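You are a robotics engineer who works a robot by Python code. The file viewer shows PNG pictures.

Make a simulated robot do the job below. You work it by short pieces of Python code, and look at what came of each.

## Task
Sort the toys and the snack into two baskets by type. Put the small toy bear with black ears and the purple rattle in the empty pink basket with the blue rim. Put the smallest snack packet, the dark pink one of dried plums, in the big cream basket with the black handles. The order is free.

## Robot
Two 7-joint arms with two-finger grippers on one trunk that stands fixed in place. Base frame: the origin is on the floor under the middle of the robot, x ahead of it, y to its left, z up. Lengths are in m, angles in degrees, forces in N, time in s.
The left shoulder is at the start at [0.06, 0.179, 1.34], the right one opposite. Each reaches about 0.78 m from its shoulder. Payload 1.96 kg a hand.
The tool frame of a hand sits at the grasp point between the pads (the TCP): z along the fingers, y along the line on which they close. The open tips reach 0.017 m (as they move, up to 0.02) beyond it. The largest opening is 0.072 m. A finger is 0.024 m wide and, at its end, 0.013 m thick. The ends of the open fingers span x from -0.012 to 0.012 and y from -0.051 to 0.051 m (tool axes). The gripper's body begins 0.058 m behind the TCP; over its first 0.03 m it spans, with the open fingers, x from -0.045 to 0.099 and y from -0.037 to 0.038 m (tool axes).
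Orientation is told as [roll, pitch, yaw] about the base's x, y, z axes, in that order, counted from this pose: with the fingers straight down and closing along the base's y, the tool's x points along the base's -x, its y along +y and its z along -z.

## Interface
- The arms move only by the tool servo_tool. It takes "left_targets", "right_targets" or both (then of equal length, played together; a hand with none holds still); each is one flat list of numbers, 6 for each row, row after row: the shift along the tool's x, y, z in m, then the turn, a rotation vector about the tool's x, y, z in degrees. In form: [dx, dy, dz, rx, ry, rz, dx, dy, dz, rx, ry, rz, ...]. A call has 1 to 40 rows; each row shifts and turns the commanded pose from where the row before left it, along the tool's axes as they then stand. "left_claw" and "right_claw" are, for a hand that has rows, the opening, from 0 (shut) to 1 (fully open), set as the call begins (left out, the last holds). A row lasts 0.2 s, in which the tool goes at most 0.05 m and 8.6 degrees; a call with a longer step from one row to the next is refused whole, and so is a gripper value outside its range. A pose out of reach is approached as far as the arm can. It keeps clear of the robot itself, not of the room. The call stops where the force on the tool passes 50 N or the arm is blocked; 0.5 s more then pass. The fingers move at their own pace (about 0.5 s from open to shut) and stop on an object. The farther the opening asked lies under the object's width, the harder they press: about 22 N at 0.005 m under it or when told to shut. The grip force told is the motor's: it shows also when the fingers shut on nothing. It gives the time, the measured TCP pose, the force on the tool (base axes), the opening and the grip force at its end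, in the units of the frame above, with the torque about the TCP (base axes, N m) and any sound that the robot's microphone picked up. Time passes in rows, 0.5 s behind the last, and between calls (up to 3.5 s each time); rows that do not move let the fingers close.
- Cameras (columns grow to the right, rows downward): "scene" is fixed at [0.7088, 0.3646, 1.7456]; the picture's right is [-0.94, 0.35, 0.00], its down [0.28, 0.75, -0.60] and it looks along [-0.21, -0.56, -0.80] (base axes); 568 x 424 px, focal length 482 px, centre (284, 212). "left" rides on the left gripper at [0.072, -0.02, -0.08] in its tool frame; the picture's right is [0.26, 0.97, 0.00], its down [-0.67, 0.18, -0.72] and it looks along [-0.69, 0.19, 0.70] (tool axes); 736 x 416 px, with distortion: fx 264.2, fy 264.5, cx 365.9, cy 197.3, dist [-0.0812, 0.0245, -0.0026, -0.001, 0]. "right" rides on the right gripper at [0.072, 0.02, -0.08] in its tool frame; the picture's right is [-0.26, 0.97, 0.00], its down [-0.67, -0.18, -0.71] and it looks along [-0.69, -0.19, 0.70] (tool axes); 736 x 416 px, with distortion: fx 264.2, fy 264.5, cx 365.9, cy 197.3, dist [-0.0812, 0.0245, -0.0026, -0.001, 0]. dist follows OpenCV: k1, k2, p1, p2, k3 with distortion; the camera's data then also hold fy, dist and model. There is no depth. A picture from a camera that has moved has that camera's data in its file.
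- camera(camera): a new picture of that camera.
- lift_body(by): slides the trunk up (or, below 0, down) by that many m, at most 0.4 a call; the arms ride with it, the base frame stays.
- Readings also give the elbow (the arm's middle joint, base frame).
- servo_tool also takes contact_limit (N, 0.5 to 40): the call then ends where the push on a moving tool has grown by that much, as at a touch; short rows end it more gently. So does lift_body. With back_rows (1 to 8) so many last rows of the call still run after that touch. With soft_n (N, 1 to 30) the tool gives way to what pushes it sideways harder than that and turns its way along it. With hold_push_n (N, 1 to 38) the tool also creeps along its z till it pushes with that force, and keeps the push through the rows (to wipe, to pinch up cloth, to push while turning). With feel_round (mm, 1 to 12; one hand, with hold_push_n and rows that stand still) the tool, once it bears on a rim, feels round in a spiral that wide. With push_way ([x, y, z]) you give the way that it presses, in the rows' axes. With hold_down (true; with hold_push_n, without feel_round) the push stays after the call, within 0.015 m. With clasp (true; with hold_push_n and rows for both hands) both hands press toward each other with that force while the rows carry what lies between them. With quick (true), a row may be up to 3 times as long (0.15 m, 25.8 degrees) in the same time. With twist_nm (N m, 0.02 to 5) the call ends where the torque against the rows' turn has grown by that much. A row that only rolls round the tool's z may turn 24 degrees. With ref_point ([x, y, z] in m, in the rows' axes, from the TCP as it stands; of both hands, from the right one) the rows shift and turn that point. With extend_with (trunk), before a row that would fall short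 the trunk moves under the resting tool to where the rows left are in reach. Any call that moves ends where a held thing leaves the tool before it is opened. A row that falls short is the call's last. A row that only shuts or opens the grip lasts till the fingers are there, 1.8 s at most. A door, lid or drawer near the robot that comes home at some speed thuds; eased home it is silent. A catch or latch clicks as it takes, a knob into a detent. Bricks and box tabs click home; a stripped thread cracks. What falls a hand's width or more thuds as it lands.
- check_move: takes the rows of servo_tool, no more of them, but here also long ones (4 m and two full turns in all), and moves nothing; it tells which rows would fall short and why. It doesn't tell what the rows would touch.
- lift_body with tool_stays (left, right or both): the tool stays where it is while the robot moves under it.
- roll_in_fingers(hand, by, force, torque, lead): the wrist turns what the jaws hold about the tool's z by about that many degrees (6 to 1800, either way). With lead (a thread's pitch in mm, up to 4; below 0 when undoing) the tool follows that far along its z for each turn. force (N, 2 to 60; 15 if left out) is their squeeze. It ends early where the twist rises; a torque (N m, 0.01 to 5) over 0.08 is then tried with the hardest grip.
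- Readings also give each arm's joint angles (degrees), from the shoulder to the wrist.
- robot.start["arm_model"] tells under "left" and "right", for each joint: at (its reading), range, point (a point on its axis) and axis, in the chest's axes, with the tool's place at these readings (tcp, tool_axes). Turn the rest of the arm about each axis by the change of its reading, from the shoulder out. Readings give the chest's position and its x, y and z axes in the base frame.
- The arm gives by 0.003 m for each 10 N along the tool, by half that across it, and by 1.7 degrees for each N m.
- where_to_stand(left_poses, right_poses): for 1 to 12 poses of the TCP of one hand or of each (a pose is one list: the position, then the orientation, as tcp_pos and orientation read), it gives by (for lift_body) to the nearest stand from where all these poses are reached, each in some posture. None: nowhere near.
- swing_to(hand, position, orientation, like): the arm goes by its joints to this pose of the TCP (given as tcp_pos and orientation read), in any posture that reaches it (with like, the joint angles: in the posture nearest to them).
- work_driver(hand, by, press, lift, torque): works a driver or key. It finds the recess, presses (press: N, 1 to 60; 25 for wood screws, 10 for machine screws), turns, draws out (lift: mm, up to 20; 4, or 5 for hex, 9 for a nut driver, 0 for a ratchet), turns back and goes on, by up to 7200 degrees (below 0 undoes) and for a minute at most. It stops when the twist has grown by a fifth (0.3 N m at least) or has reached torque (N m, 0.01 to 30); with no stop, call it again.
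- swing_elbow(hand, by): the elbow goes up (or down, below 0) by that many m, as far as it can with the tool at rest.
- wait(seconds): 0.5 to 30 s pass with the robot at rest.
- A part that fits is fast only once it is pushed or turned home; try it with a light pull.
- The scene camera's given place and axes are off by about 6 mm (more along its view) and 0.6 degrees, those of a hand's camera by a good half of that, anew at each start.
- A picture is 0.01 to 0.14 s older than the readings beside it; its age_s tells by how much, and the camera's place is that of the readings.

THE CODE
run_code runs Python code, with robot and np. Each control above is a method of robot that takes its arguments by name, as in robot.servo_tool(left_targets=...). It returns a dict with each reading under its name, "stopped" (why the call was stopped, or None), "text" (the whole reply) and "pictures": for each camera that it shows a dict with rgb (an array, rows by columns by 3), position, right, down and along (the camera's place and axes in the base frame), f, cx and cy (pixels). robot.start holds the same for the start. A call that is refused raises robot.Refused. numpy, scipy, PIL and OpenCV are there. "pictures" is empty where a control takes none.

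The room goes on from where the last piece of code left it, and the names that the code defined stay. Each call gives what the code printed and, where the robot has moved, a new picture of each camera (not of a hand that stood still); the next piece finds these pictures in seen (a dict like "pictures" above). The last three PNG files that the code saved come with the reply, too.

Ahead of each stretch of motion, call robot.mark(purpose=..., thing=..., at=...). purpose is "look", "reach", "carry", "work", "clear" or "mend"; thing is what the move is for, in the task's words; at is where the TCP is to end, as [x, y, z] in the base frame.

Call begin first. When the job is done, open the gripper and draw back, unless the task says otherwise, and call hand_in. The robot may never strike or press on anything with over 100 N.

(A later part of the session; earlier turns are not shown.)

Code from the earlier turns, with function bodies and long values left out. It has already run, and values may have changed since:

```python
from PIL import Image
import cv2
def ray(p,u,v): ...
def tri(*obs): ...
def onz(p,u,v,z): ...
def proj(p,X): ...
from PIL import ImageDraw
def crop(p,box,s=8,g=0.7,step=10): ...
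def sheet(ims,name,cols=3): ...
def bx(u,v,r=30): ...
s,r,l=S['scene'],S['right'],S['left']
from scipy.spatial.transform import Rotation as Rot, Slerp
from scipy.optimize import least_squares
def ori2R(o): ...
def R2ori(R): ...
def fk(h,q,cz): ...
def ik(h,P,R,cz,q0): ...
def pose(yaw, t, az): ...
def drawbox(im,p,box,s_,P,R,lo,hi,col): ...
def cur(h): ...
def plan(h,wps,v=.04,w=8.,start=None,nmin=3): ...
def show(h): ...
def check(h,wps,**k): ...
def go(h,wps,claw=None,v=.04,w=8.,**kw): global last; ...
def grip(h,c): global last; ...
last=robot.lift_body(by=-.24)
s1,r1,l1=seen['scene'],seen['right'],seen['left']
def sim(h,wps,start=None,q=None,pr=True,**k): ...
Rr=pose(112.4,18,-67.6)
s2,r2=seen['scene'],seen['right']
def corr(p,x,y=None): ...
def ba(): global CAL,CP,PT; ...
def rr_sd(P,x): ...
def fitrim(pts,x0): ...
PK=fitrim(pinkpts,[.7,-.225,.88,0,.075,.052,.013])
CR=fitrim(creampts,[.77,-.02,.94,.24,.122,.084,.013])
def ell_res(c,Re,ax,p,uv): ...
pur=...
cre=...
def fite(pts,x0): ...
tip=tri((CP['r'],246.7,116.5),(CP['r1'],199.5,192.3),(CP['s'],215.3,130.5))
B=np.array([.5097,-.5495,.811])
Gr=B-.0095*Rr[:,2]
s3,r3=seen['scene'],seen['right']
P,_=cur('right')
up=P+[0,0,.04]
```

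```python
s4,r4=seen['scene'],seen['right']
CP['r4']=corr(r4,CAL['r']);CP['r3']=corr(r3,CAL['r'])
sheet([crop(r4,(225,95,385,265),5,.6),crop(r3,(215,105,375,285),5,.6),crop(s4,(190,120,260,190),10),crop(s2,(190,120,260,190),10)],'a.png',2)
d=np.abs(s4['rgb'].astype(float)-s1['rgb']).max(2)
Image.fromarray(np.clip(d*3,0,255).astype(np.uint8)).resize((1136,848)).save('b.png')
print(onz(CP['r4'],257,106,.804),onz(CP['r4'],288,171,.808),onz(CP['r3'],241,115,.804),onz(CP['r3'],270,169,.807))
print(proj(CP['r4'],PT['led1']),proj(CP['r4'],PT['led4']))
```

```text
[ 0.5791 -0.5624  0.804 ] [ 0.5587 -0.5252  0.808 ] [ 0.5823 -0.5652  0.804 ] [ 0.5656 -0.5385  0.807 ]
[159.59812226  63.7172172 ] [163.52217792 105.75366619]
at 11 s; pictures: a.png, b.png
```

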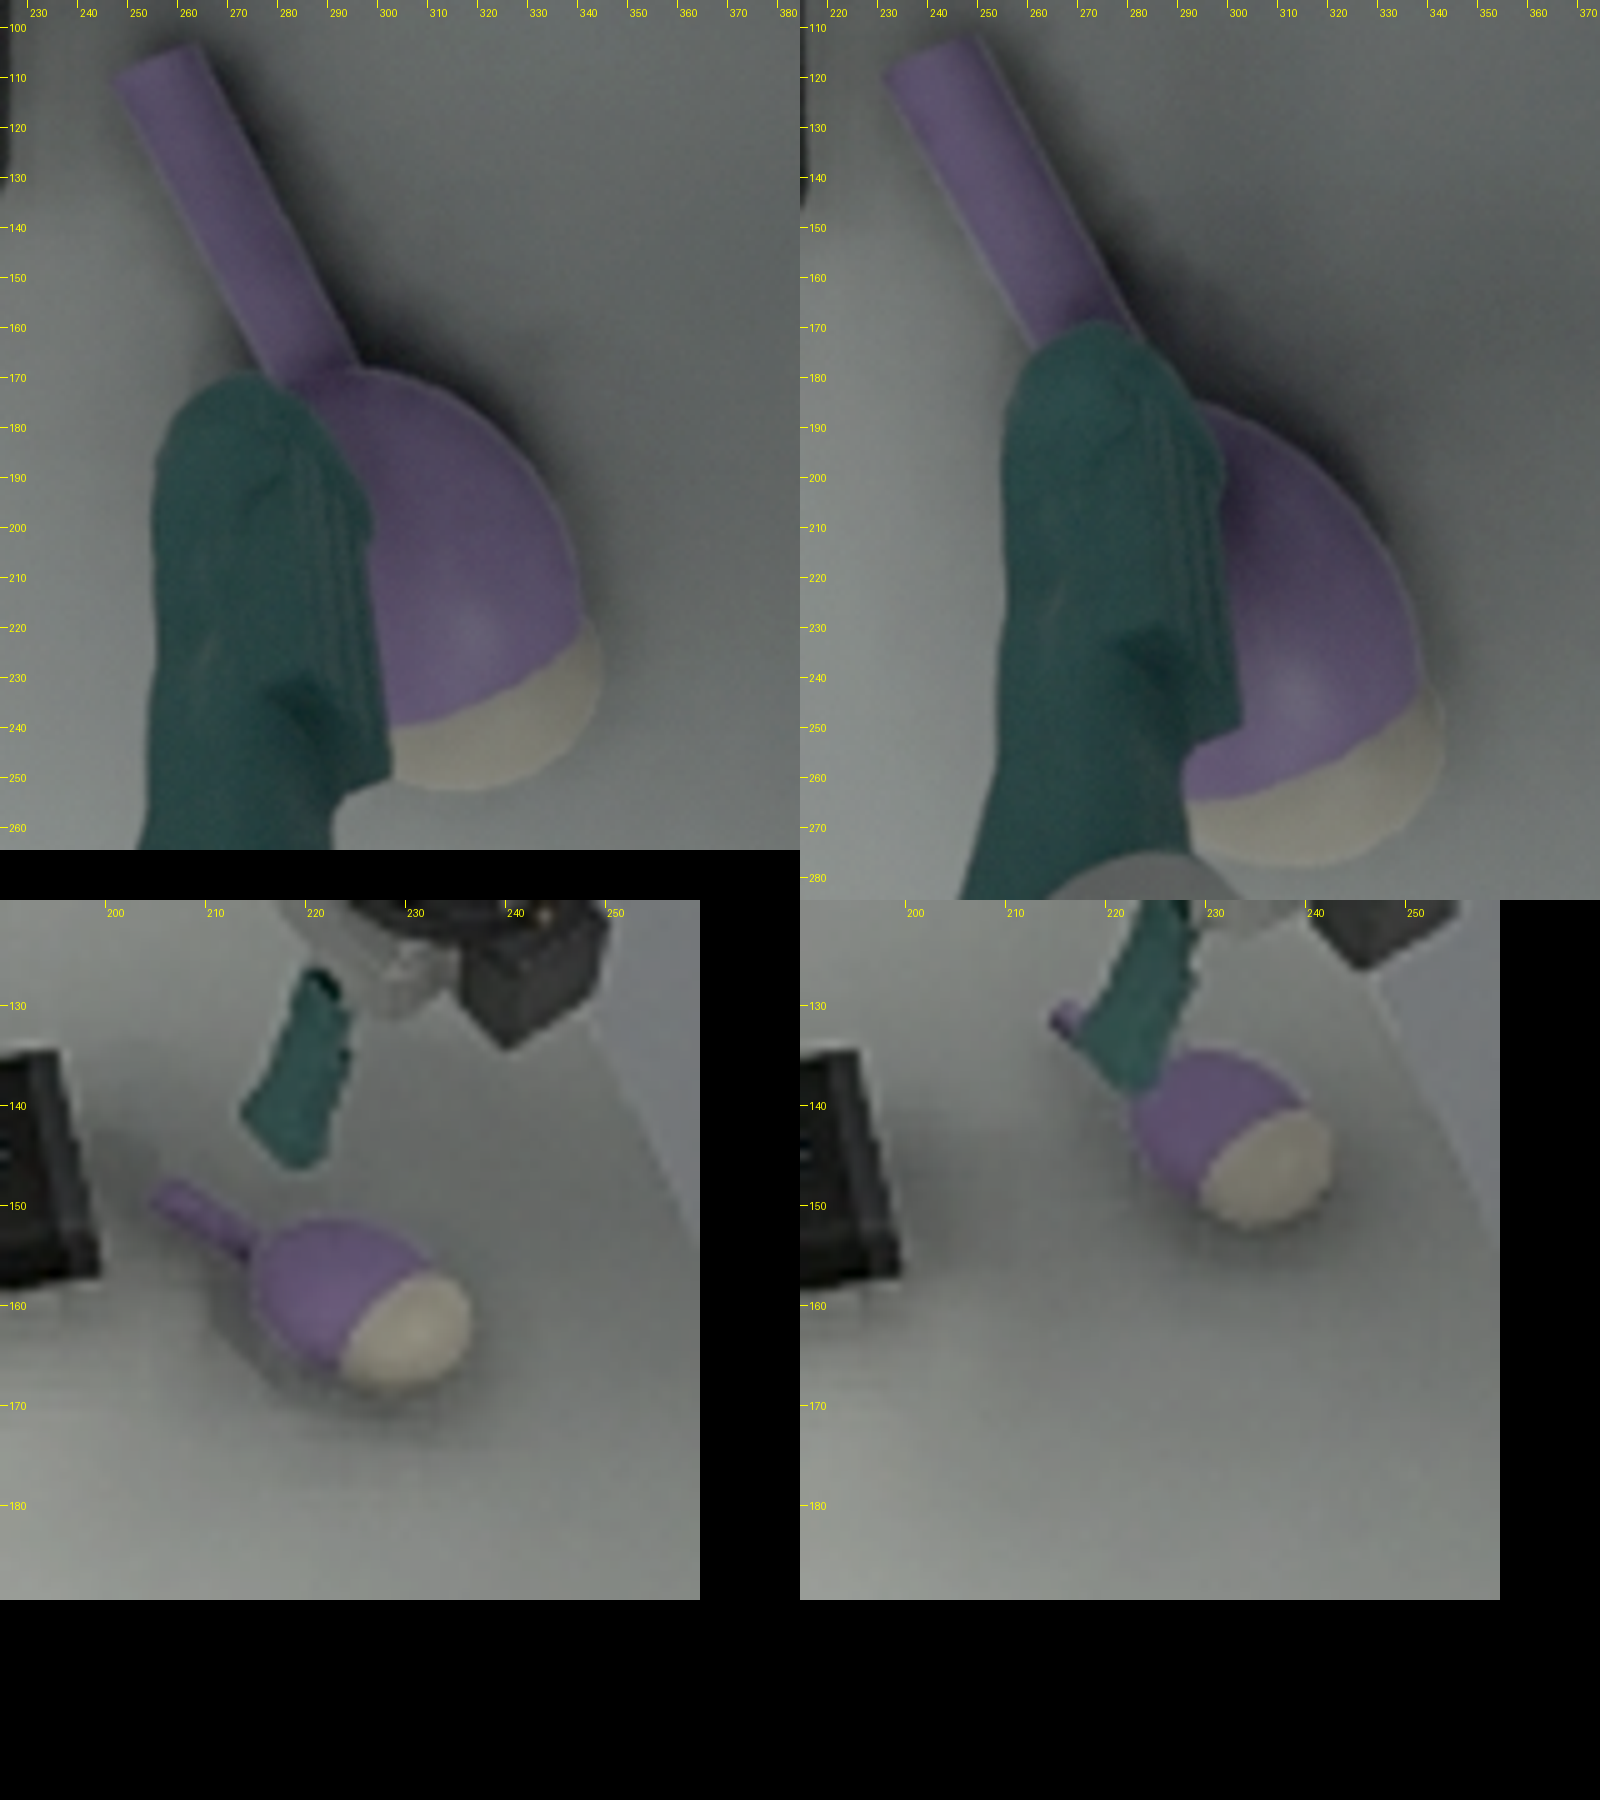

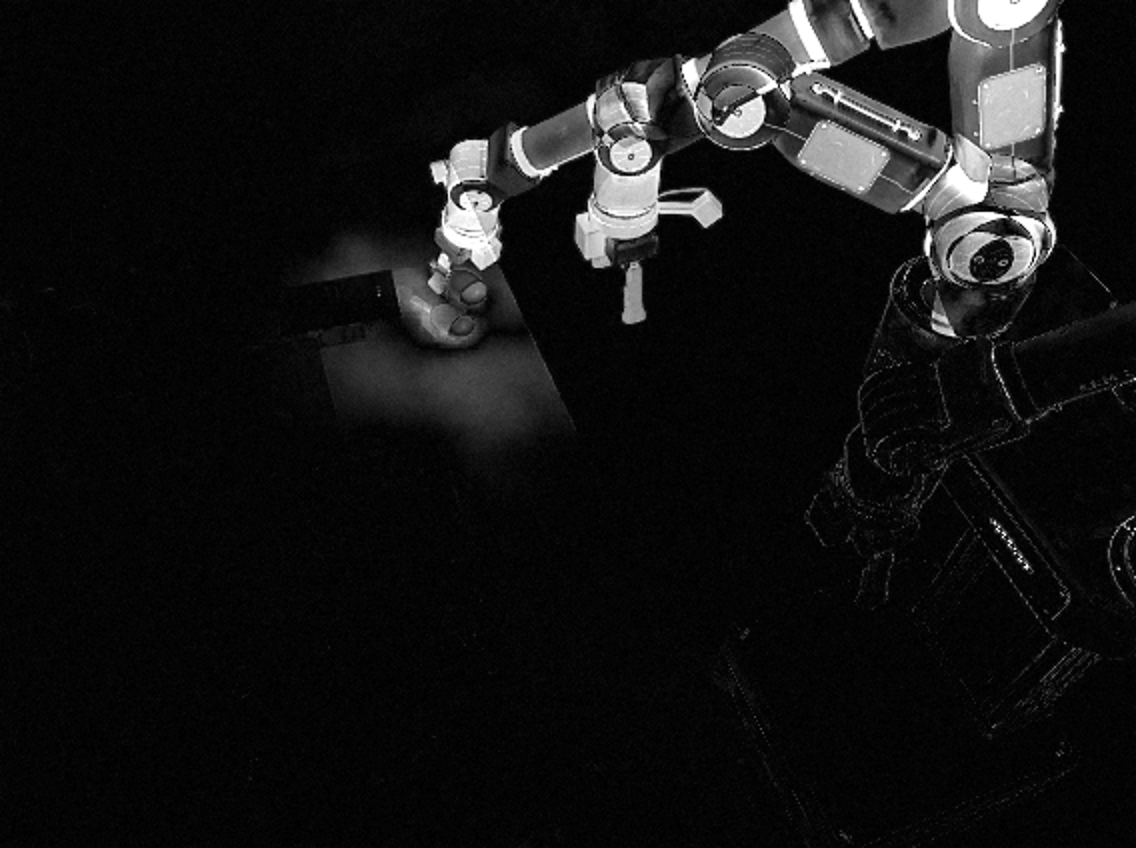

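```python
def ell_res(c,Re,ax,p,uv):
    o,d=ray(p,*uv);o=(Re.T@(o-c))/ax;d=(Re.T@d)/ax;d/=np.linalg.norm(d)
    return (np.linalg.norm(np.cross(o,d))-1)*.02
def fite(pts,x0):
    def f(x):
        Re=Rot.from_euler('ZY',[x[6],x[7]]).as_matrix()
        return np.r_[[ell_res(x[:3],Re,x[3:6],CP[k],uv)*(1 if len(k)>1 else .5) for k,L in pts.items() for uv in L],(x[6]-x0[6])*.01,(x[7]-x0[7])*.01,(x[3:6]-x0[3:6])*.1]
    o=least_squares(f,x0,x_scale=.01);print(o.x[:6].round(4),np.degrees(o.x[6:]).round(1),o.fun.std().round(5));return o.x
EP=fite(pur,np.array([.512,-.555,.811,.028,.0215,.016,-1.18,.1]))
pur4={'r4':[(298,168),(312,171.5),(325,182),(335,197),(340.5,215)],'r3':[(296,185),(312,192),(327,207),(336,225)],'s':[(218,152.3),(223,151.2),(229,153.3),(214.7,158),(217,163),(221,166)]}
E4=fite(pur4,np.r_[.547,-.503,.811,EP[3:6],np.radians(-61),.1])
Rr=pose(119,18,-61)
B=np.r_[E4[:2]-.005*np.array([np.cos(np.radians(-61)),np.sin(np.radians(-61))]),.811];Gr=B-.0095*Rr[:,2];print(B,Gr)
wps=[(Gr-.048*Rr[:,2],Rr)]
check('right',wps+[(Gr,Rr)],v=.02);
```

```text
[ 0.5107 -0.5528  0.8114  0.0312  0.0223  0.0163] [-67.2   4.4] 0.00038
[ 0.5445 -0.4984  0.8076  0.0318  0.0203  0.0214] [-59.4   5.5] 0.00042
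[ 0.54212288 -0.49402624  0.811     ] [ 0.54069965 -0.49145865  0.82003504]
8 every row is in reach
at 11 s; pictures: scene
```

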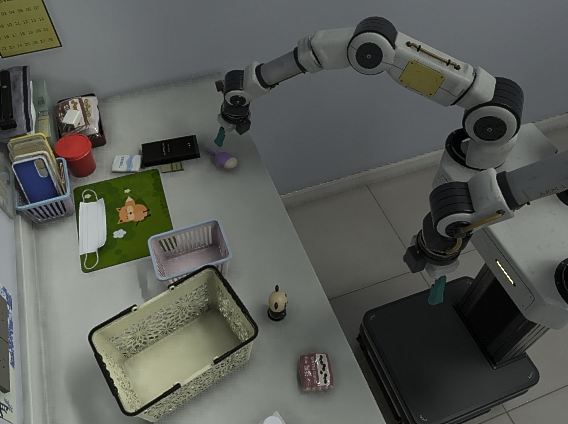

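```python
B=np.array([.5435,-.497,.811]);Gr=B-.0095*Rr[:,2]
robot.mark(purpose='reach',thing='purple rattle',at=Gr.tolist())
go('right',[(Gr-.046*Rr[:,2],Rr)],v=.025);
```

```text
{'stopped': None, 'clock': 12.3, 'tcp_pos': [0.5365, -0.4827, 0.863], 'orientation': [0.2, 18.0, 119.3], 'contact_force': [-0.2, 0.0, -0.4], 'moment': [-0.03, -0.01, 0.02], 'width': 0.0719, 'gripper_force': 0.0, 'joint angles': [36.5, 58.6, 11.2, 71.1, -30.3, 38.5, -129.2], 'elbow': [0.2635, -0.3196, 1.2132], 'chest position': [0.0022, -0.0019, 1.1002]}
err [ 0.0013 -0.0007 -0.0008] 0.3
at 12 s; pictures: scene, right
```

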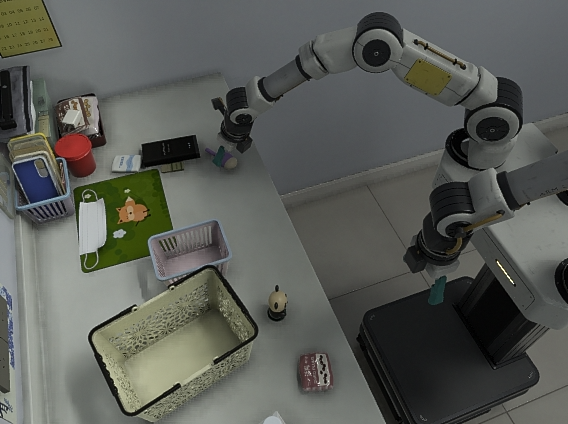

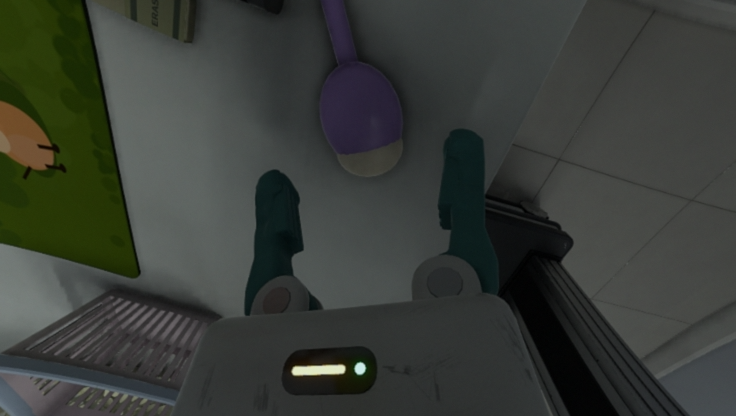

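```python
r5=seen['right'];CP['r5']=corr(r5,CAL['r'])
a=r5['rgb'].astype(float);m=(cv2.GaussianBlur(a[...,2]-a[...,1],(0,0),1)>9).astype(np.uint8)
cs,_=cv2.findContours(m,cv2.RETR_EXTERNAL,cv2.CHAIN_APPROX_NONE)
c=[c for c in cs if cv2.pointPolygonTest(c,(360,110),False)>0][0][:,0]
pts=[tuple(p) for p in c[::8] if 72<p[1]<132]
pur4['r5']=pts
E5=fite(pur4,np.r_[.547,-.503,.811,EP[3:6],np.radians(-61),.1])
print(proj(CP['r5'],B),onz(CP['r5'],334,3,.805),onz(CP['r5'],346,60,.807))
im=crop(r5,(290,0,440,190),5,.6);d=ImageDraw.Draw(im)
for u,v in pts:d.ellipse([(u+.5-290)*5-2,(v+.5)*5-2,(u+.5-290)*5+2,(v+.5)*5+2],fill='red')
im.save('a.png')
```

```text
[ 0.5469 -0.4994  0.809   0.0311  0.0229  0.0187] [-59.9   6. ] 0.00049
[365.53916561 125.62046699] [ 0.5751 -0.5516  0.805 ] [ 0.5629 -0.5274  0.807 ]
at 12 s; pictures: a.png
```

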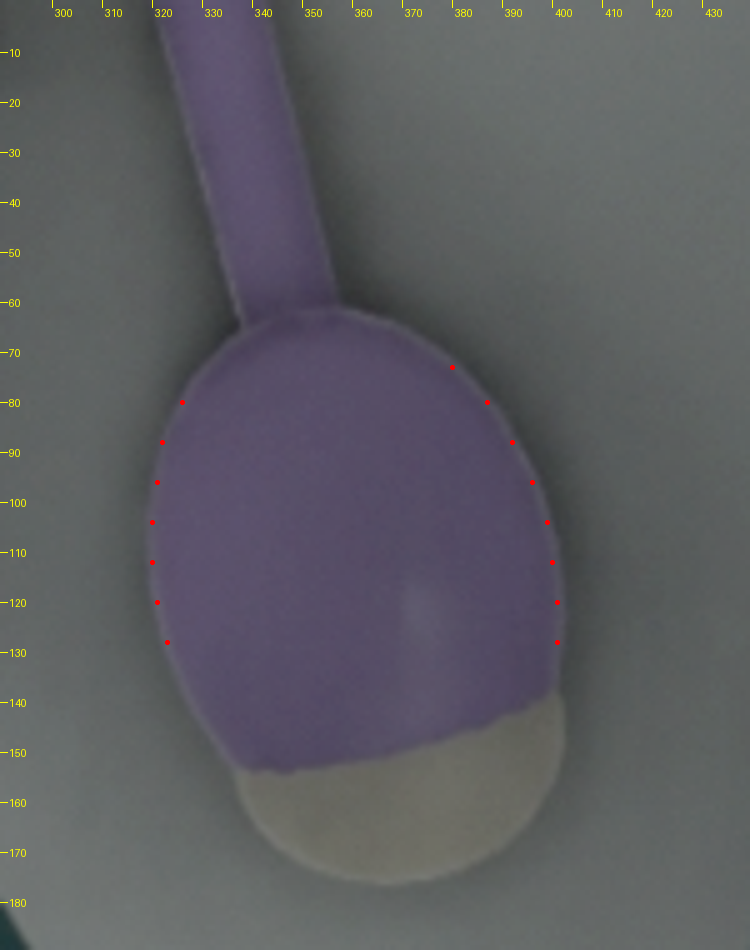

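```python
B=np.array([.5455,-.497,.810]);Gr=B-.0095*Rr[:,2]
robot.mark(purpose='reach',thing='purple rattle',at=Gr.tolist())
go('right',[(Gr,Rr)],v=.02,contact_limit=5)
P,_=cur('right')
if np.linalg.norm(P-Gr)<.005 and abs(last['right_contact_force'][2])<6: grip('right',.4)
```

```text
{'stopped': None, 'clock': 14.7, 'tcp_pos': [0.5439, -0.4941, 0.8191], 'orientation': [-0.1, 18.2, 118.7], 'contact_force': [0.2, 0.1, -0.3], 'moment': [0.0, 0.01, 0.0], 'width': 0.0719, 'gripper_force': 0.1, 'joint angles': [36.0, 67.5, 10.5, 63.0, -30.8, 37.2, -129.3], 'elbow': [0.2782, -0.3278, 1.1713], 'chest position': [0.0023, -0.002, 1.1002]}
err [-0.0002  0.0003  0.0001] 0.35
{'stopped': None, 'clock': 16.0, 'tcp_pos': [0.5438, -0.4912, 0.8216], 'orientation': [0.0, 18.1, 118.7], 'contact_force': [2.3, 2.7, 3.4], 'mean force': [1.23, 1.45, 3.24], 'moment': [0.04, 0.0, -0.04], 'width': 0.0417, 'gripper_force': 21.9, 'joint angles': [35.9, 67.5, 10.6, 62.7, -30.7, 37.6, -129.3], 'elbow': [0.2789, -0.3284, 1.1714], 'chest position': [0.0006, 0.0001, 1.0993]}
at 16 s; pictures: scene, right
```

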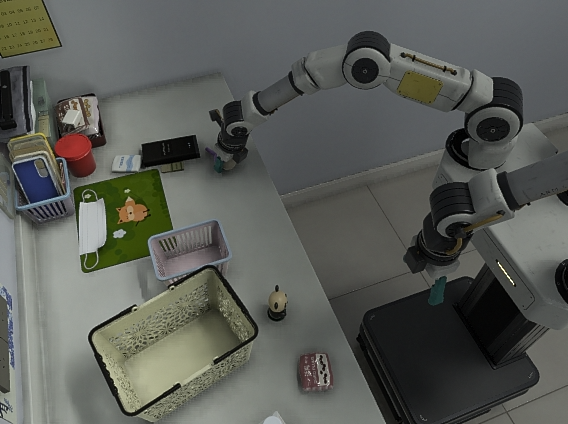

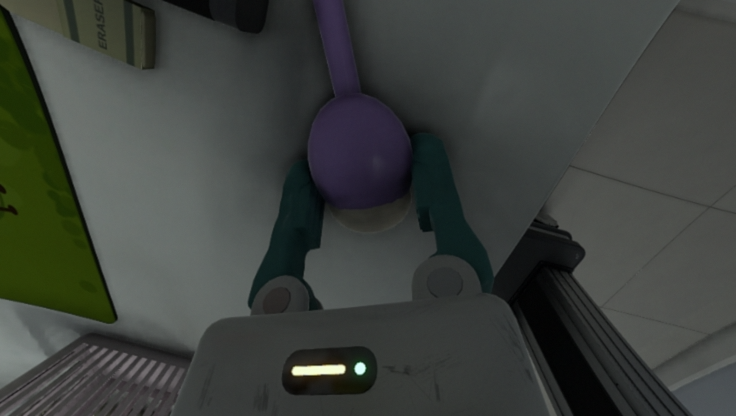

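```python
cs_=CP['s']
def toolray(uv,P,R):
    o,d=ray(cs_,*uv);return R.T@(o-P),R.T@d
def onpl(uv,P,R,ax,val):
    o,d=toolray(uv,P,R);return (o+d*(val-o[ax])/d[ax]).round(4)
PL=np.array(robot.start['left_tcp_pos']);RL=ori2R(robot.start['left_orientation'])
for uv in [(457.5,173.5),(444,158),(463.5,154),(451,138)]:print(uv,onpl(uv,PL,RL,0,-.045))
for uv in [(483,180),(513,170),(520,158),(490,165)]:print(uv,onpl(uv,PL,RL,1,.037))
PR=np.array([0.4012,-0.3037,1.0202]);RRr=ori2R([-.1,0,0])
for uv in [(292.5,129),(287,119.5),(293,116),(287.7,107.5)]:print(uv,onpl(uv,PR,RRr,0,-.045))
for uv in [(308.5,131.5),(328,125.5),(328,117.5)]:print(uv,onpl(uv,PR,RRr,1,.037))
def circ(im,box,s_,P,R,z,rad,col):
    d=ImageDraw.Draw(im);q=[tuple((proj(cs_,P+R@[rad*np.cos(a),rad*np.sin(a),z])+.5-box[:2])*s_) for a in np.linspace(0,6.284,40)];d.line(q,fill=col)
ims=[]
for pic,box,sc,P,R in ((s,(420,60,548,235),5,PL,RL),(s1,(275,60,375,170),8,PR,RRr)):
    im=crop(pic,box,sc,.5)
    drawbox(im,cs_,box,sc,P,R,(-.045,-.012,-.095),(-.02,.012,-.064),'red')
    drawbox(im,cs_,box,sc,P,R,(-.017,-.036,-.082),(.02,.036,-.062),'blue')
    drawbox(im,cs_,box,sc,P,R,(-.012,-.051,0),(.012,.051,.017),'red')
    for z in(-.082,-.11,-.15):circ(im,box,sc,P,R,z,.031,'yellow')
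    ims.append(im)
sheet(ims,'a.png',2)
```

```text
(457.5, 173.5) [-0.045   0.0186 -0.0568]
(444, 158) [-0.045  -0.01   -0.0547]
(463.5, 154) [-0.045   0.0153 -0.0869]
(451, 138) [-0.045  -0.0111 -0.0876]
(483, 180) [-0.0216  0.037  -0.0555]
(513, 170) [ 0.0199  0.037  -0.0565]
(520, 158) [ 0.0201  0.037  -0.0772]
(490, 165) [-0.0226  0.037  -0.082 ]
(292.5, 129) [-0.045   0.0234 -0.0603]
(287, 119.5) [-0.045  -0.0067 -0.059 ]
(293, 116) [-0.045   0.0245 -0.0948]
(287.7, 107.5) [-0.045  -0.0036 -0.0926]
(308.5, 131.5) [-0.0167  0.037  -0.0563]
(328, 125.5) [ 0.0246  0.037  -0.0585]
(328, 117.5) [ 0.0228  0.037  -0.08  ]
at 16 s; pictures: a.png
```

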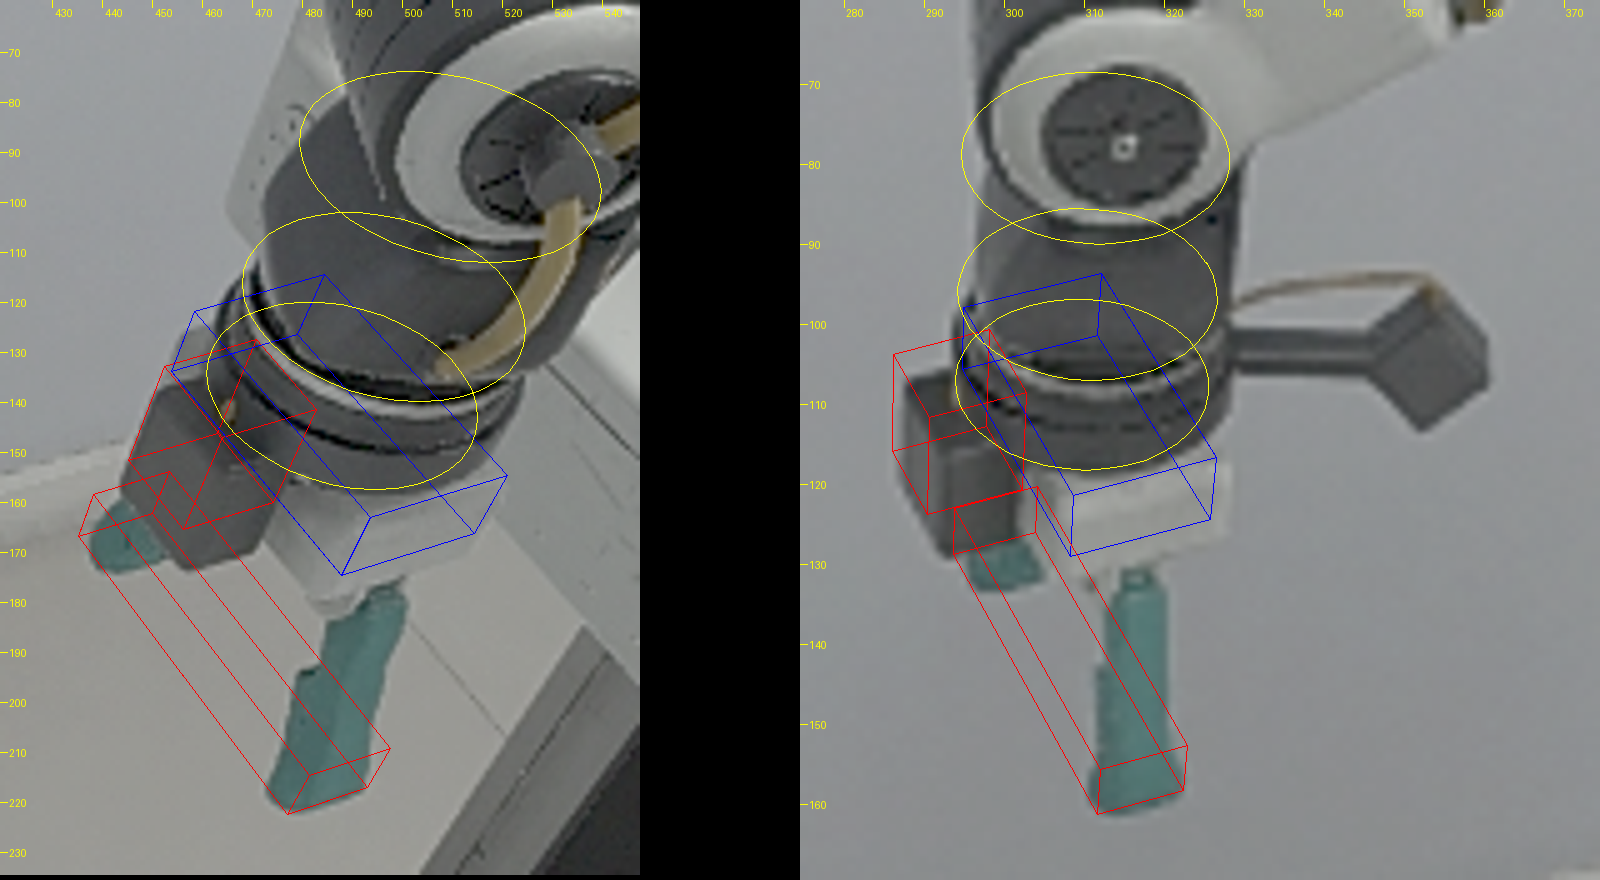

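```python
from scipy.spatial import cKDTree
def boxpts(lo,hi,st=.003):
    g=np.stack(np.meshgrid(*[np.linspace(a,b,max(2,int(abs(b-a)/st)+1)) for a,b in zip(lo,hi)],indexing='ij'),-1)
    m=np.ones(g.shape[:3],bool);m[1:-1,1:-1,1:-1]=False;return g[m]
def gpts(h,w):
    F=[]
    for z in np.linspace(-.058,.019,27):
        yo=np.interp(z,[-.058,0.0,.019],[.037,w/2+.015,w/2+.014])
        for x in np.linspace(-.012,.012,7):
            for y in (yo,yo-.007,yo-.014):F+=[(x,y,z),(x,-y,z)]
    sg=1 if h=='right' else -1
    cyl=[(.033*np.cos(a),.033*np.sin(a),z) for a in np.linspace(0,6.28,60) for z in np.arange(-.19,-.079,.004)]
    return {'fing':np.array(F),'white':boxpts((-.022,-.038,-.082),(.022,.038,-.058)),'motor':boxpts((-.045,-.011,-.093),(-.02,.021,-.058)),'wrist':np.array(cyl),'cam':boxpts((.06,sg*.002,-.105),(.099,sg*.04,-.068),.005)}
def rrpts(x,hx,hy,z,rad=.013):
    q=[]
    for sx,sy,a0 in((1,1,0),(-1,1,90),(-1,-1,180),(1,-1,270)):
        q+=[(sx*(hx-rad)+rad*np.cos(a),sy*(hy-rad)+rad*np.sin(a)) for a in np.radians(np.linspace(a0,a0+90,10))]
    q=np.array(q+q[:1]);L=np.r_[0,np.cumsum(np.linalg.norm(np.diff(q,axis=0),axis=1))];t=np.arange(0,L[-1],.002)
    u,v=np.interp(t,L,q[:,0]),np.interp(t,L,q[:,1]);c,s_=np.cos(x[3]),np.sin(x[3])
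    return np.c_[x[0]+c*u-s_*v,x[1]+s_*u+c*v,np.full(len(t),z)]
def basket(x,taper):
    o=[rrpts(x,x[4]+d,x[5]+d,x[2]+dz) for d in(-.0035,0,.0035) for dz in(-.003,.0025)]
    for z in np.arange(.799,x[2],.002):
        k=.0035+(taper-.0035)*(x[2]-z)/(x[2]-.799);o.append(rrpts(x,x[4]-k,x[5]-k,z))
    return np.vstack(o)
TP=cKDTree(basket(PK,.015));TC=cKDTree(basket(CR,.019))
def clear(parts,P,R):
    return {k:round(1000*min(TP.query(v@R.T+P)[0].min(),TC.query(v@R.T+P)[0].min()),1) for k,v in parts.items()}
def ellpts(c,Re,ax,n=300):
    d=np.random.default_rng(0).normal(size=(n,3));d/=np.linalg.norm(d,axis=1)[:,None];return (d*ax)@Re.T+c
Pg,Rg=cur('right');hd=np.array([np.cos(np.radians(-61)),np.sin(np.radians(-61)),0]);Re=Rot.from_euler('Z',-61,degrees=True).as_matrix()
c0=np.array([.547,-.501,.814])
rat=np.vstack([ellpts(c0,Re,[.031,.022,.016]),ellpts(c0-.016*hd,Re,[.021,.02,.015])]);han=np.vstack([ellpts(c0+k*hd-[0,0,k*.13],Re,[.005]*3,20) for k in np.linspace(.03,.069,12)])
held={'rat':(rat-Pg)@Rg,'han':(han-Pg)@Rg}
parts={**gpts('right',.052),**held}
for yaw,t,az,P in [(160,18,-20,[.678,-.221,.846]),(160,18,-20,[.684,-.222,.844]),(160,19,-10,[.684,-.220,.844]),(160,20,-5,[.69,-.220,.842]),(150,18,-10,[.68,-.220,.844]),(160,22,-5,[.70,-.220,.836])]:
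    R=pose(yaw,t,az);q,e,a=ik('right',np.array(P),R,1.1,np.array(last['right_joint angles']))
    print(yaw,t,az,P,{k:float(v) for k,v in clear(parts,np.array(P),R).items()},q.round(0),round(e,1),round(a,1),(held['han'][-20:].mean(0)@R.T+P).round(3))
```

```text
160 18 -20 [0.678, -0.221, 0.846] {'fing': 0.4, 'white': 11.2, 'motor': 3.9, 'wrist': 30.4, 'cam': 45.8, 'rat': 15.0, 'han': 9.5} [  11.   76.   21.   42.  -33.   48. -149.] 0.0 0.0 [ 0.752 -0.25   0.83 ]
160 18 -20 [0.684, -0.222, 0.844] {'fing': 0.7, 'white': 9.9, 'motor': 1.9, 'wrist': 28.6, 'cam': 43.8, 'rat': 13.7, 'han': 4.4} [  10.   79.   21.   37.  -32.   50. -151.] 0.0 0.0 [ 0.758 -0.251  0.828]
160 19 -10 [0.684, -0.22, 0.844] {'fing': 0.9, 'white': 9.3, 'motor': 0.8, 'wrist': 27.4, 'cam': 41.9, 'rat': 16.2, 'han': 3.8} [  12.   77.   23.   42.  -32.   46. -151.] 0.0 0.0 [ 0.758 -0.247  0.829]
160 20 -5 [0.69, -0.22, 0.842] {'fing': 0.9, 'white': 11.2, 'motor': 0.6, 'wrist': 24.8, 'cam': 38.8, 'rat': 16.3, 'han': 0.6} [  12.   79.   24.   39.  -31.   46. -153.] 0.0 0.0 [ 0.765 -0.246  0.828]
150 18 -10 [0.68, -0.22, 0.844] {'fing': 1.3, 'white': 5.4, 'motor': 1.7, 'wrist': 28.4, 'cam': 38.6, 'rat': 14.1, 'han': 0.8} [  12.   77.   22.   42.  -30.   47. -142.] 0.0 0.0 [ 0.749 -0.258  0.827]
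160 22 -5 [0.7, -0.22, 0.836] {'fing': 0.8, 'white': 6.6, 'motor': 1.2, 'wrist': 20.4, 'cam': 33.5, 'rat': 15.6, 'han': 0.5} [  11.   82.   24.   34.  -30.   45. -154.] 0.0 0.0 [ 0.775 -0.247  0.825]
at 16 s; pictures: none, as the robot has not moved
```

```python
Rp=pose(162,18,-18);Pp=np.array([.678,-.220,.846])
wps=[([.548,-.478,.885],pose(122,18,-58)),([.605,-.35,.948],pose(143,18,-37)),([.674,-.219,.935],Rp)]
o=check('right',wps+[(Pp,Rp)])
rows,PP,RR=plan('right',wps);pt={**gpts('right',.044),**held}
print([float(min(clear(pt,P,R).values())) for P,R in zip(PP,RR)])
if 'every row' in o['text']:
    robot.mark(purpose='carry',thing='purple rattle',at=Pp.tolist())
    go('right',wps)
```

```text
14 every row is in reach
[172.3, 173.2, 172.6, 166.6, 141.9, 105.1, 70.7, 47.0, 41.8, 37.1, 33.9, 33.0]
{'stopped': None, 'clock': 19.5, 'tcp_pos': [0.673, -0.2222, 0.9302], 'orientation': [0.1, 18.0, 162.1], 'contact_force': [0.6, -0.3, -0.2], 'moment': [0.0, 0.03, 0.04], 'width': 0.0417, 'gripper_force': 22.0, 'joint angles': [14.1, 63.6, 25.7, 51.4, -34.1, 53.2, -150.3], 'elbow': [0.3136, -0.2229, 1.1911], 'chest position': [0.0011, 0.0001, 1.0993]}
err [-0.001  -0.0032 -0.0048] 0.12
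at 19 s; pictures: scene, right
```

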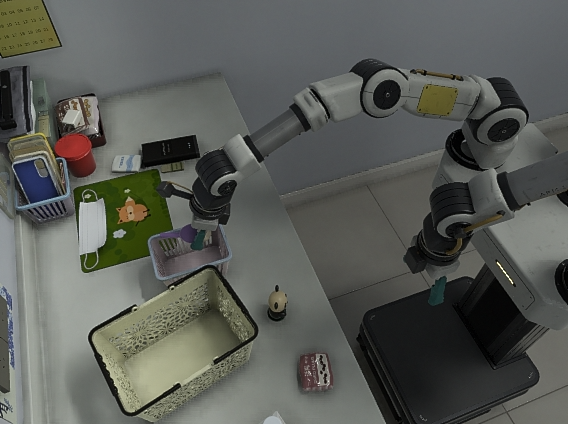

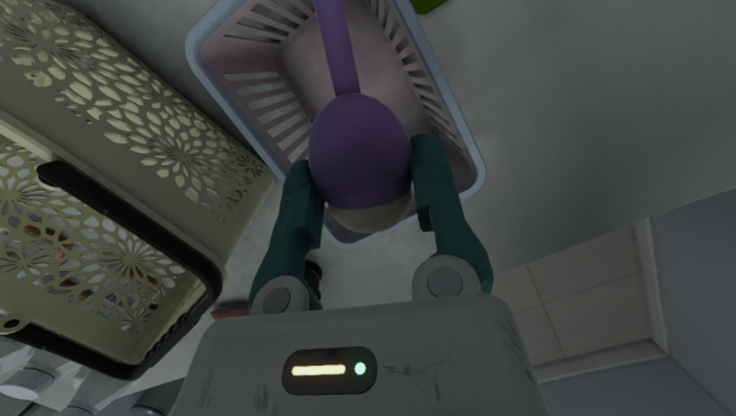

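```python
r6=seen['right'];CP['r6']=corr(r6,CAL['r'])
def overlay(p,sets,sc=2,box=(0,0,736,416),g=.6):
    im=crop(p,box,sc,g,20);d=ImageDraw.Draw(im)
    for Q,col in sets:
        for X in Q:
            dd=X-p['position']
            if dd@p['along']/np.linalg.norm(dd)>.45:
                u,v=(proj(p,X)+.5-box[:2])*sc;d.ellipse([u-1,v-1,u+1,v+1],fill=col)
    return im
rims=lambda:[(rrpts(PK,PK[4],PK[5],PK[2]),'red'),(rrpts(PK,PK[4]-.015,PK[5]-.015,.801),'cyan'),(rrpts(CR,CR[4],CR[5],CR[2]),'red'),(rrpts(CR,CR[4]-.019,CR[5]-.019,.801),'cyan')]
overlay(CP['r6'],rims(),3,(0,0,520,416)).save('a.png')
```

```text
at 19 s; pictures: a.png
```

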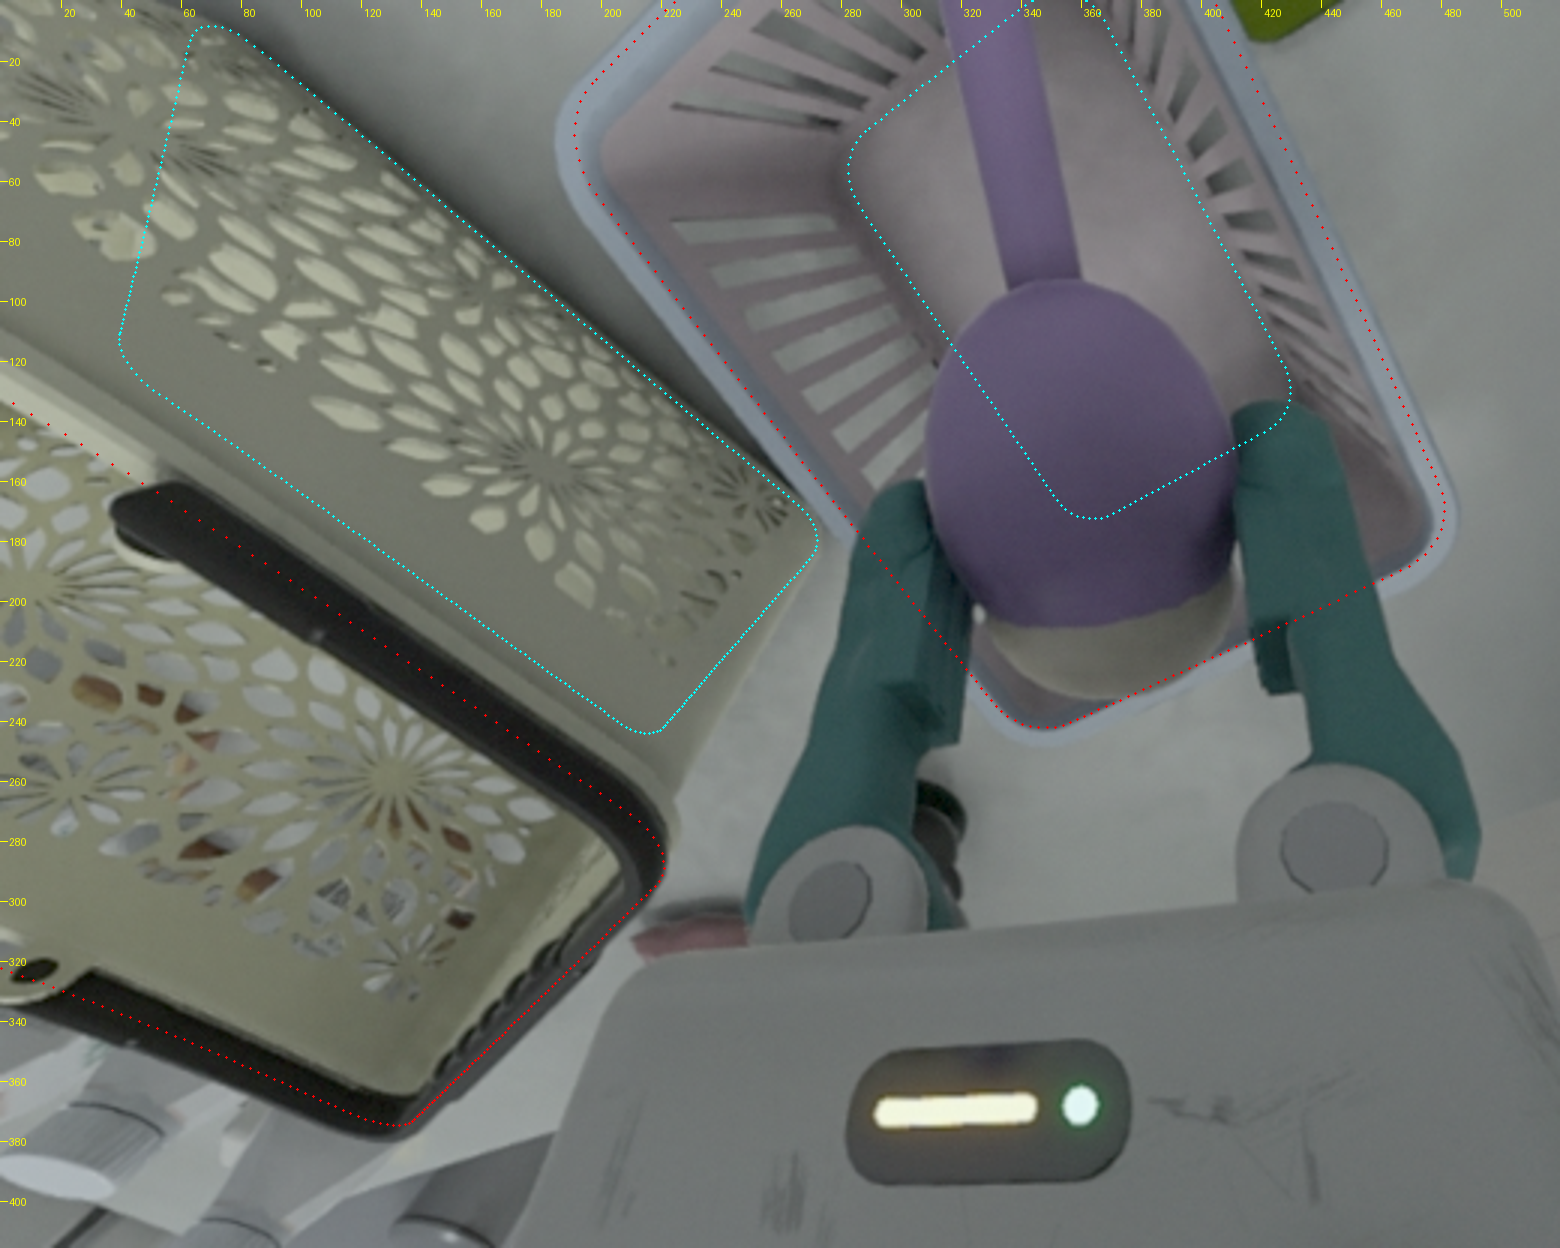

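```python
Pp=np.array([.680,-.2197,.845])
robot.mark(purpose='carry',thing='purple rattle',at=Pp.tolist())
go('right',[([.677,-.2197,.89],Rp),(Pp,Rp)],v=.02,contact_limit=3);
```

```text
{'stopped': "stopped in row 6 (right hand): the force on the tool changed by as much as was asked; the commanded pose now lies on the row's line, as far along as the tool got", 'clock': 23.7, 'tcp_pos': [0.6802, -0.2188, 0.8468], 'orientation': [0.1, 18.1, 162.0], 'contact_force': [-0.3, 0.6, 0.2], 'moment': [-0.01, 0.03, -0.02], 'width': 0.0417, 'gripper_force': 21.9, 'joint angles': [11.2, 76.3, 23.5, 42.6, -35.4, 48.4, -150.3], 'elbow': [0.3276, -0.2202, 1.1268], 'chest position': [0.0032, -0.0006, 1.1004]}
err [0.0002 0.0009 0.0018] 0.14
at 24 s; pictures: scene, right
```

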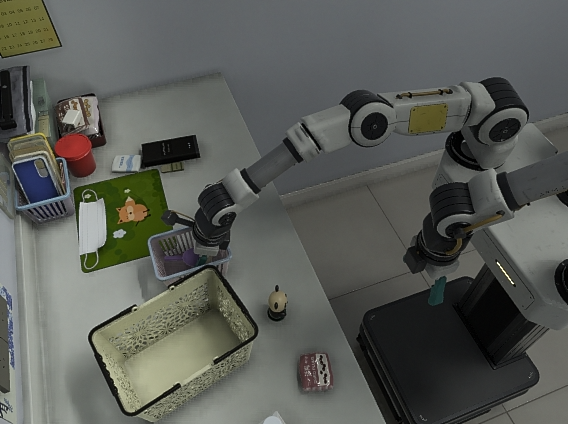

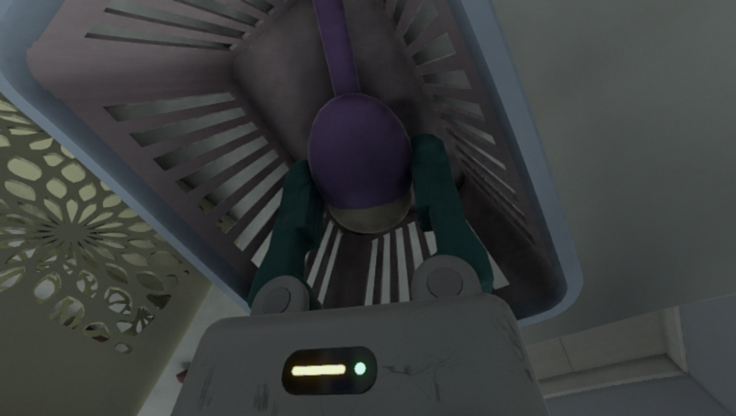

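```python
robot.mark(purpose='clear',thing='purple rattle',at=[.67,-.219,.93])
grip('right',.70);print(last['text'])
```

```text
{'stopped': None, 'clock': 24.5, 'tcp_pos': [0.6804, -0.2188, 0.8468], 'orientation': [0.1, 18.0, 161.9], 'contact_force': [0.3, -0.2, 0.1], 'mean force': [-0.25, -0.02, -0.33], 'moment': [-0.03, 0.02, 0.03], 'width': 0.0506, 'gripper_force': 0.1, 'joint angles': [11.2, 76.5, 23.6, 42.2, -35.3, 48.7, -150.4], 'elbow': [0.3265, -0.2176, 1.1334], 'chest position': [0.0031, -0.0005, 1.1005]}
clock: 24.5
left_tcp_pos: [0.3358, 0.0601, 1.0131]
left_orientation: [0.1, 0.2, 0.0]
left_contact_force: [-0.8, -0.7, 0.8]
left_mean force: [-0.08, -0.02, 0.1]
left_moment: [0.0, -0.01, -0.01]
left_width: 0.072
left_gripper_force: 0.1
left_joint angles: [-21.9, -0.6, 1.3, 129.4, 0.0, 51.2, 23.2]
left_elbow: [0.0898, 0.1653, 1.3662]
right_tcp_pos: [0.6804, -0.2188, 0.8468]
right_orientation: [0.1, 18.0, 161.9]
right_contact_force: [0.3, -0.2, 0.1]
right_mean force: [-0.25, -0.02, -0.33]
right_moment: [-0.03, 0.02, 0.03]
right_width: 0.0506
right_gripper_force: 0.1
right_joint angles: [11.2, 76.5, 23.6, 42.2, -35.3, 48.7, -150.4]
right_elbow: [0.3265, -0.2176, 1.1334]
right joints allow a turn about the tool's z of: [350.0, -20.0]
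trunk travel left (down, up): [-0.645, 0.345]
chest position: [0.0031, -0.0005, 1.1005]
chest axes: [[1.0, 0.0, -0.0021], [0.0, 1.0, 0.0004], [0.0021, -0.0004, 1.0]]
at 25 s; pictures: scene, right
```

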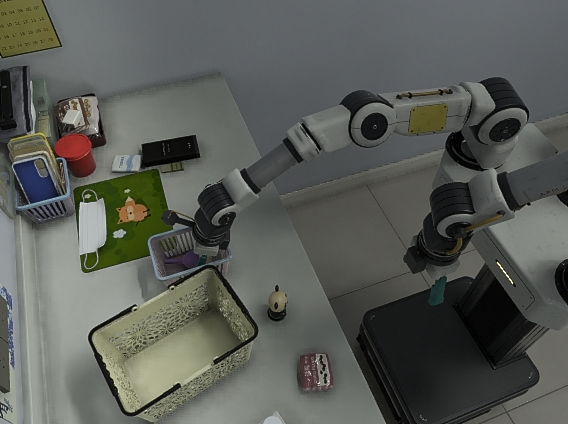

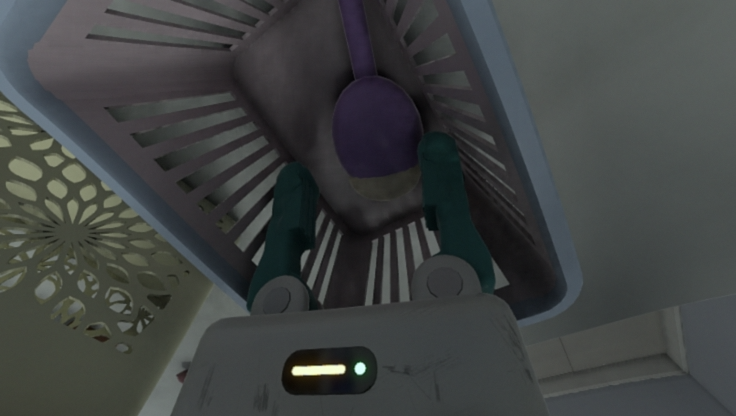

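```python
r7=seen['right'];CP['r7']=corr(r7,CAL['r']);s7=seen['scene']
print('rattle',onz(CP['r7'],378,128,.816),onz(CP['r7'],364,76,.81),onz(CP['r7'],351,2,.806))
overlay(CP['r7'],rims(),2).save('a.png')
hp={'r1':[(583,148),(587,139),(597,132.8),(606,131.7),(620,135.5),(627.5,147),(625,155),(612,163.5),(602,164.5),(588,158.5)],
'r':[(508,70),(512,63),(520,59),(533,64.5),(534.7,70),(527,80),(520,81.3),(511,77.5)],
'l1':[(225,205),(229,198),(238,194.3),(230,218),(240,222)],'s':[(268.2,300),(270.5,293.5),(277,289.7),(283,292.5),(286.3,300),(277,311.5),(270.5,308)],'l':[(269.5,115),(273,110),(291.5,121),(290.3,125.5)]}
EH=fite(hp,np.array([.5634,-.0523,.8534,.019,.022,.021,np.radians(-22.3),0]))
bp={'r1':[(567.7,132),(571,124.5),(579,120),(588,119.7),(597,123),(602,128.5),(570,139.5),(577,145.3)],'l1':[(234.5,188),(237,181.5),(244,178.7),(236,193.5)]}
EB=fite(bp,np.array([.565,-.053,.82,.015,.018,.017,np.radians(-22.3),0]))
sheet([overlay(CP[k],[(rrpts(np.r_[PT['base'][:2],0,0],.018,.018,.80,.0179),'red')],8,b) for k,b in(('s',bx(278,303,40)),('r1',bx(590,140,40)),('l',bx(283,115,40)))]+[crop(s7,bx(278,303,40))],'b.png',2)
```

```text
rattle [ 0.6952 -0.2338  0.816 ] [ 0.7194 -0.2402  0.81  ] [ 0.749  -0.2517  0.806 ]
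[ 0.5637 -0.0528  0.8533  0.0183  0.0224  0.02  ] [-21.8   0.7] 0.00024
[ 0.5655 -0.0546  0.8169  0.0161  0.0206  0.0181] [-24.9   0.7] 0.00033
at 25 s; pictures: a.png, b.png
```

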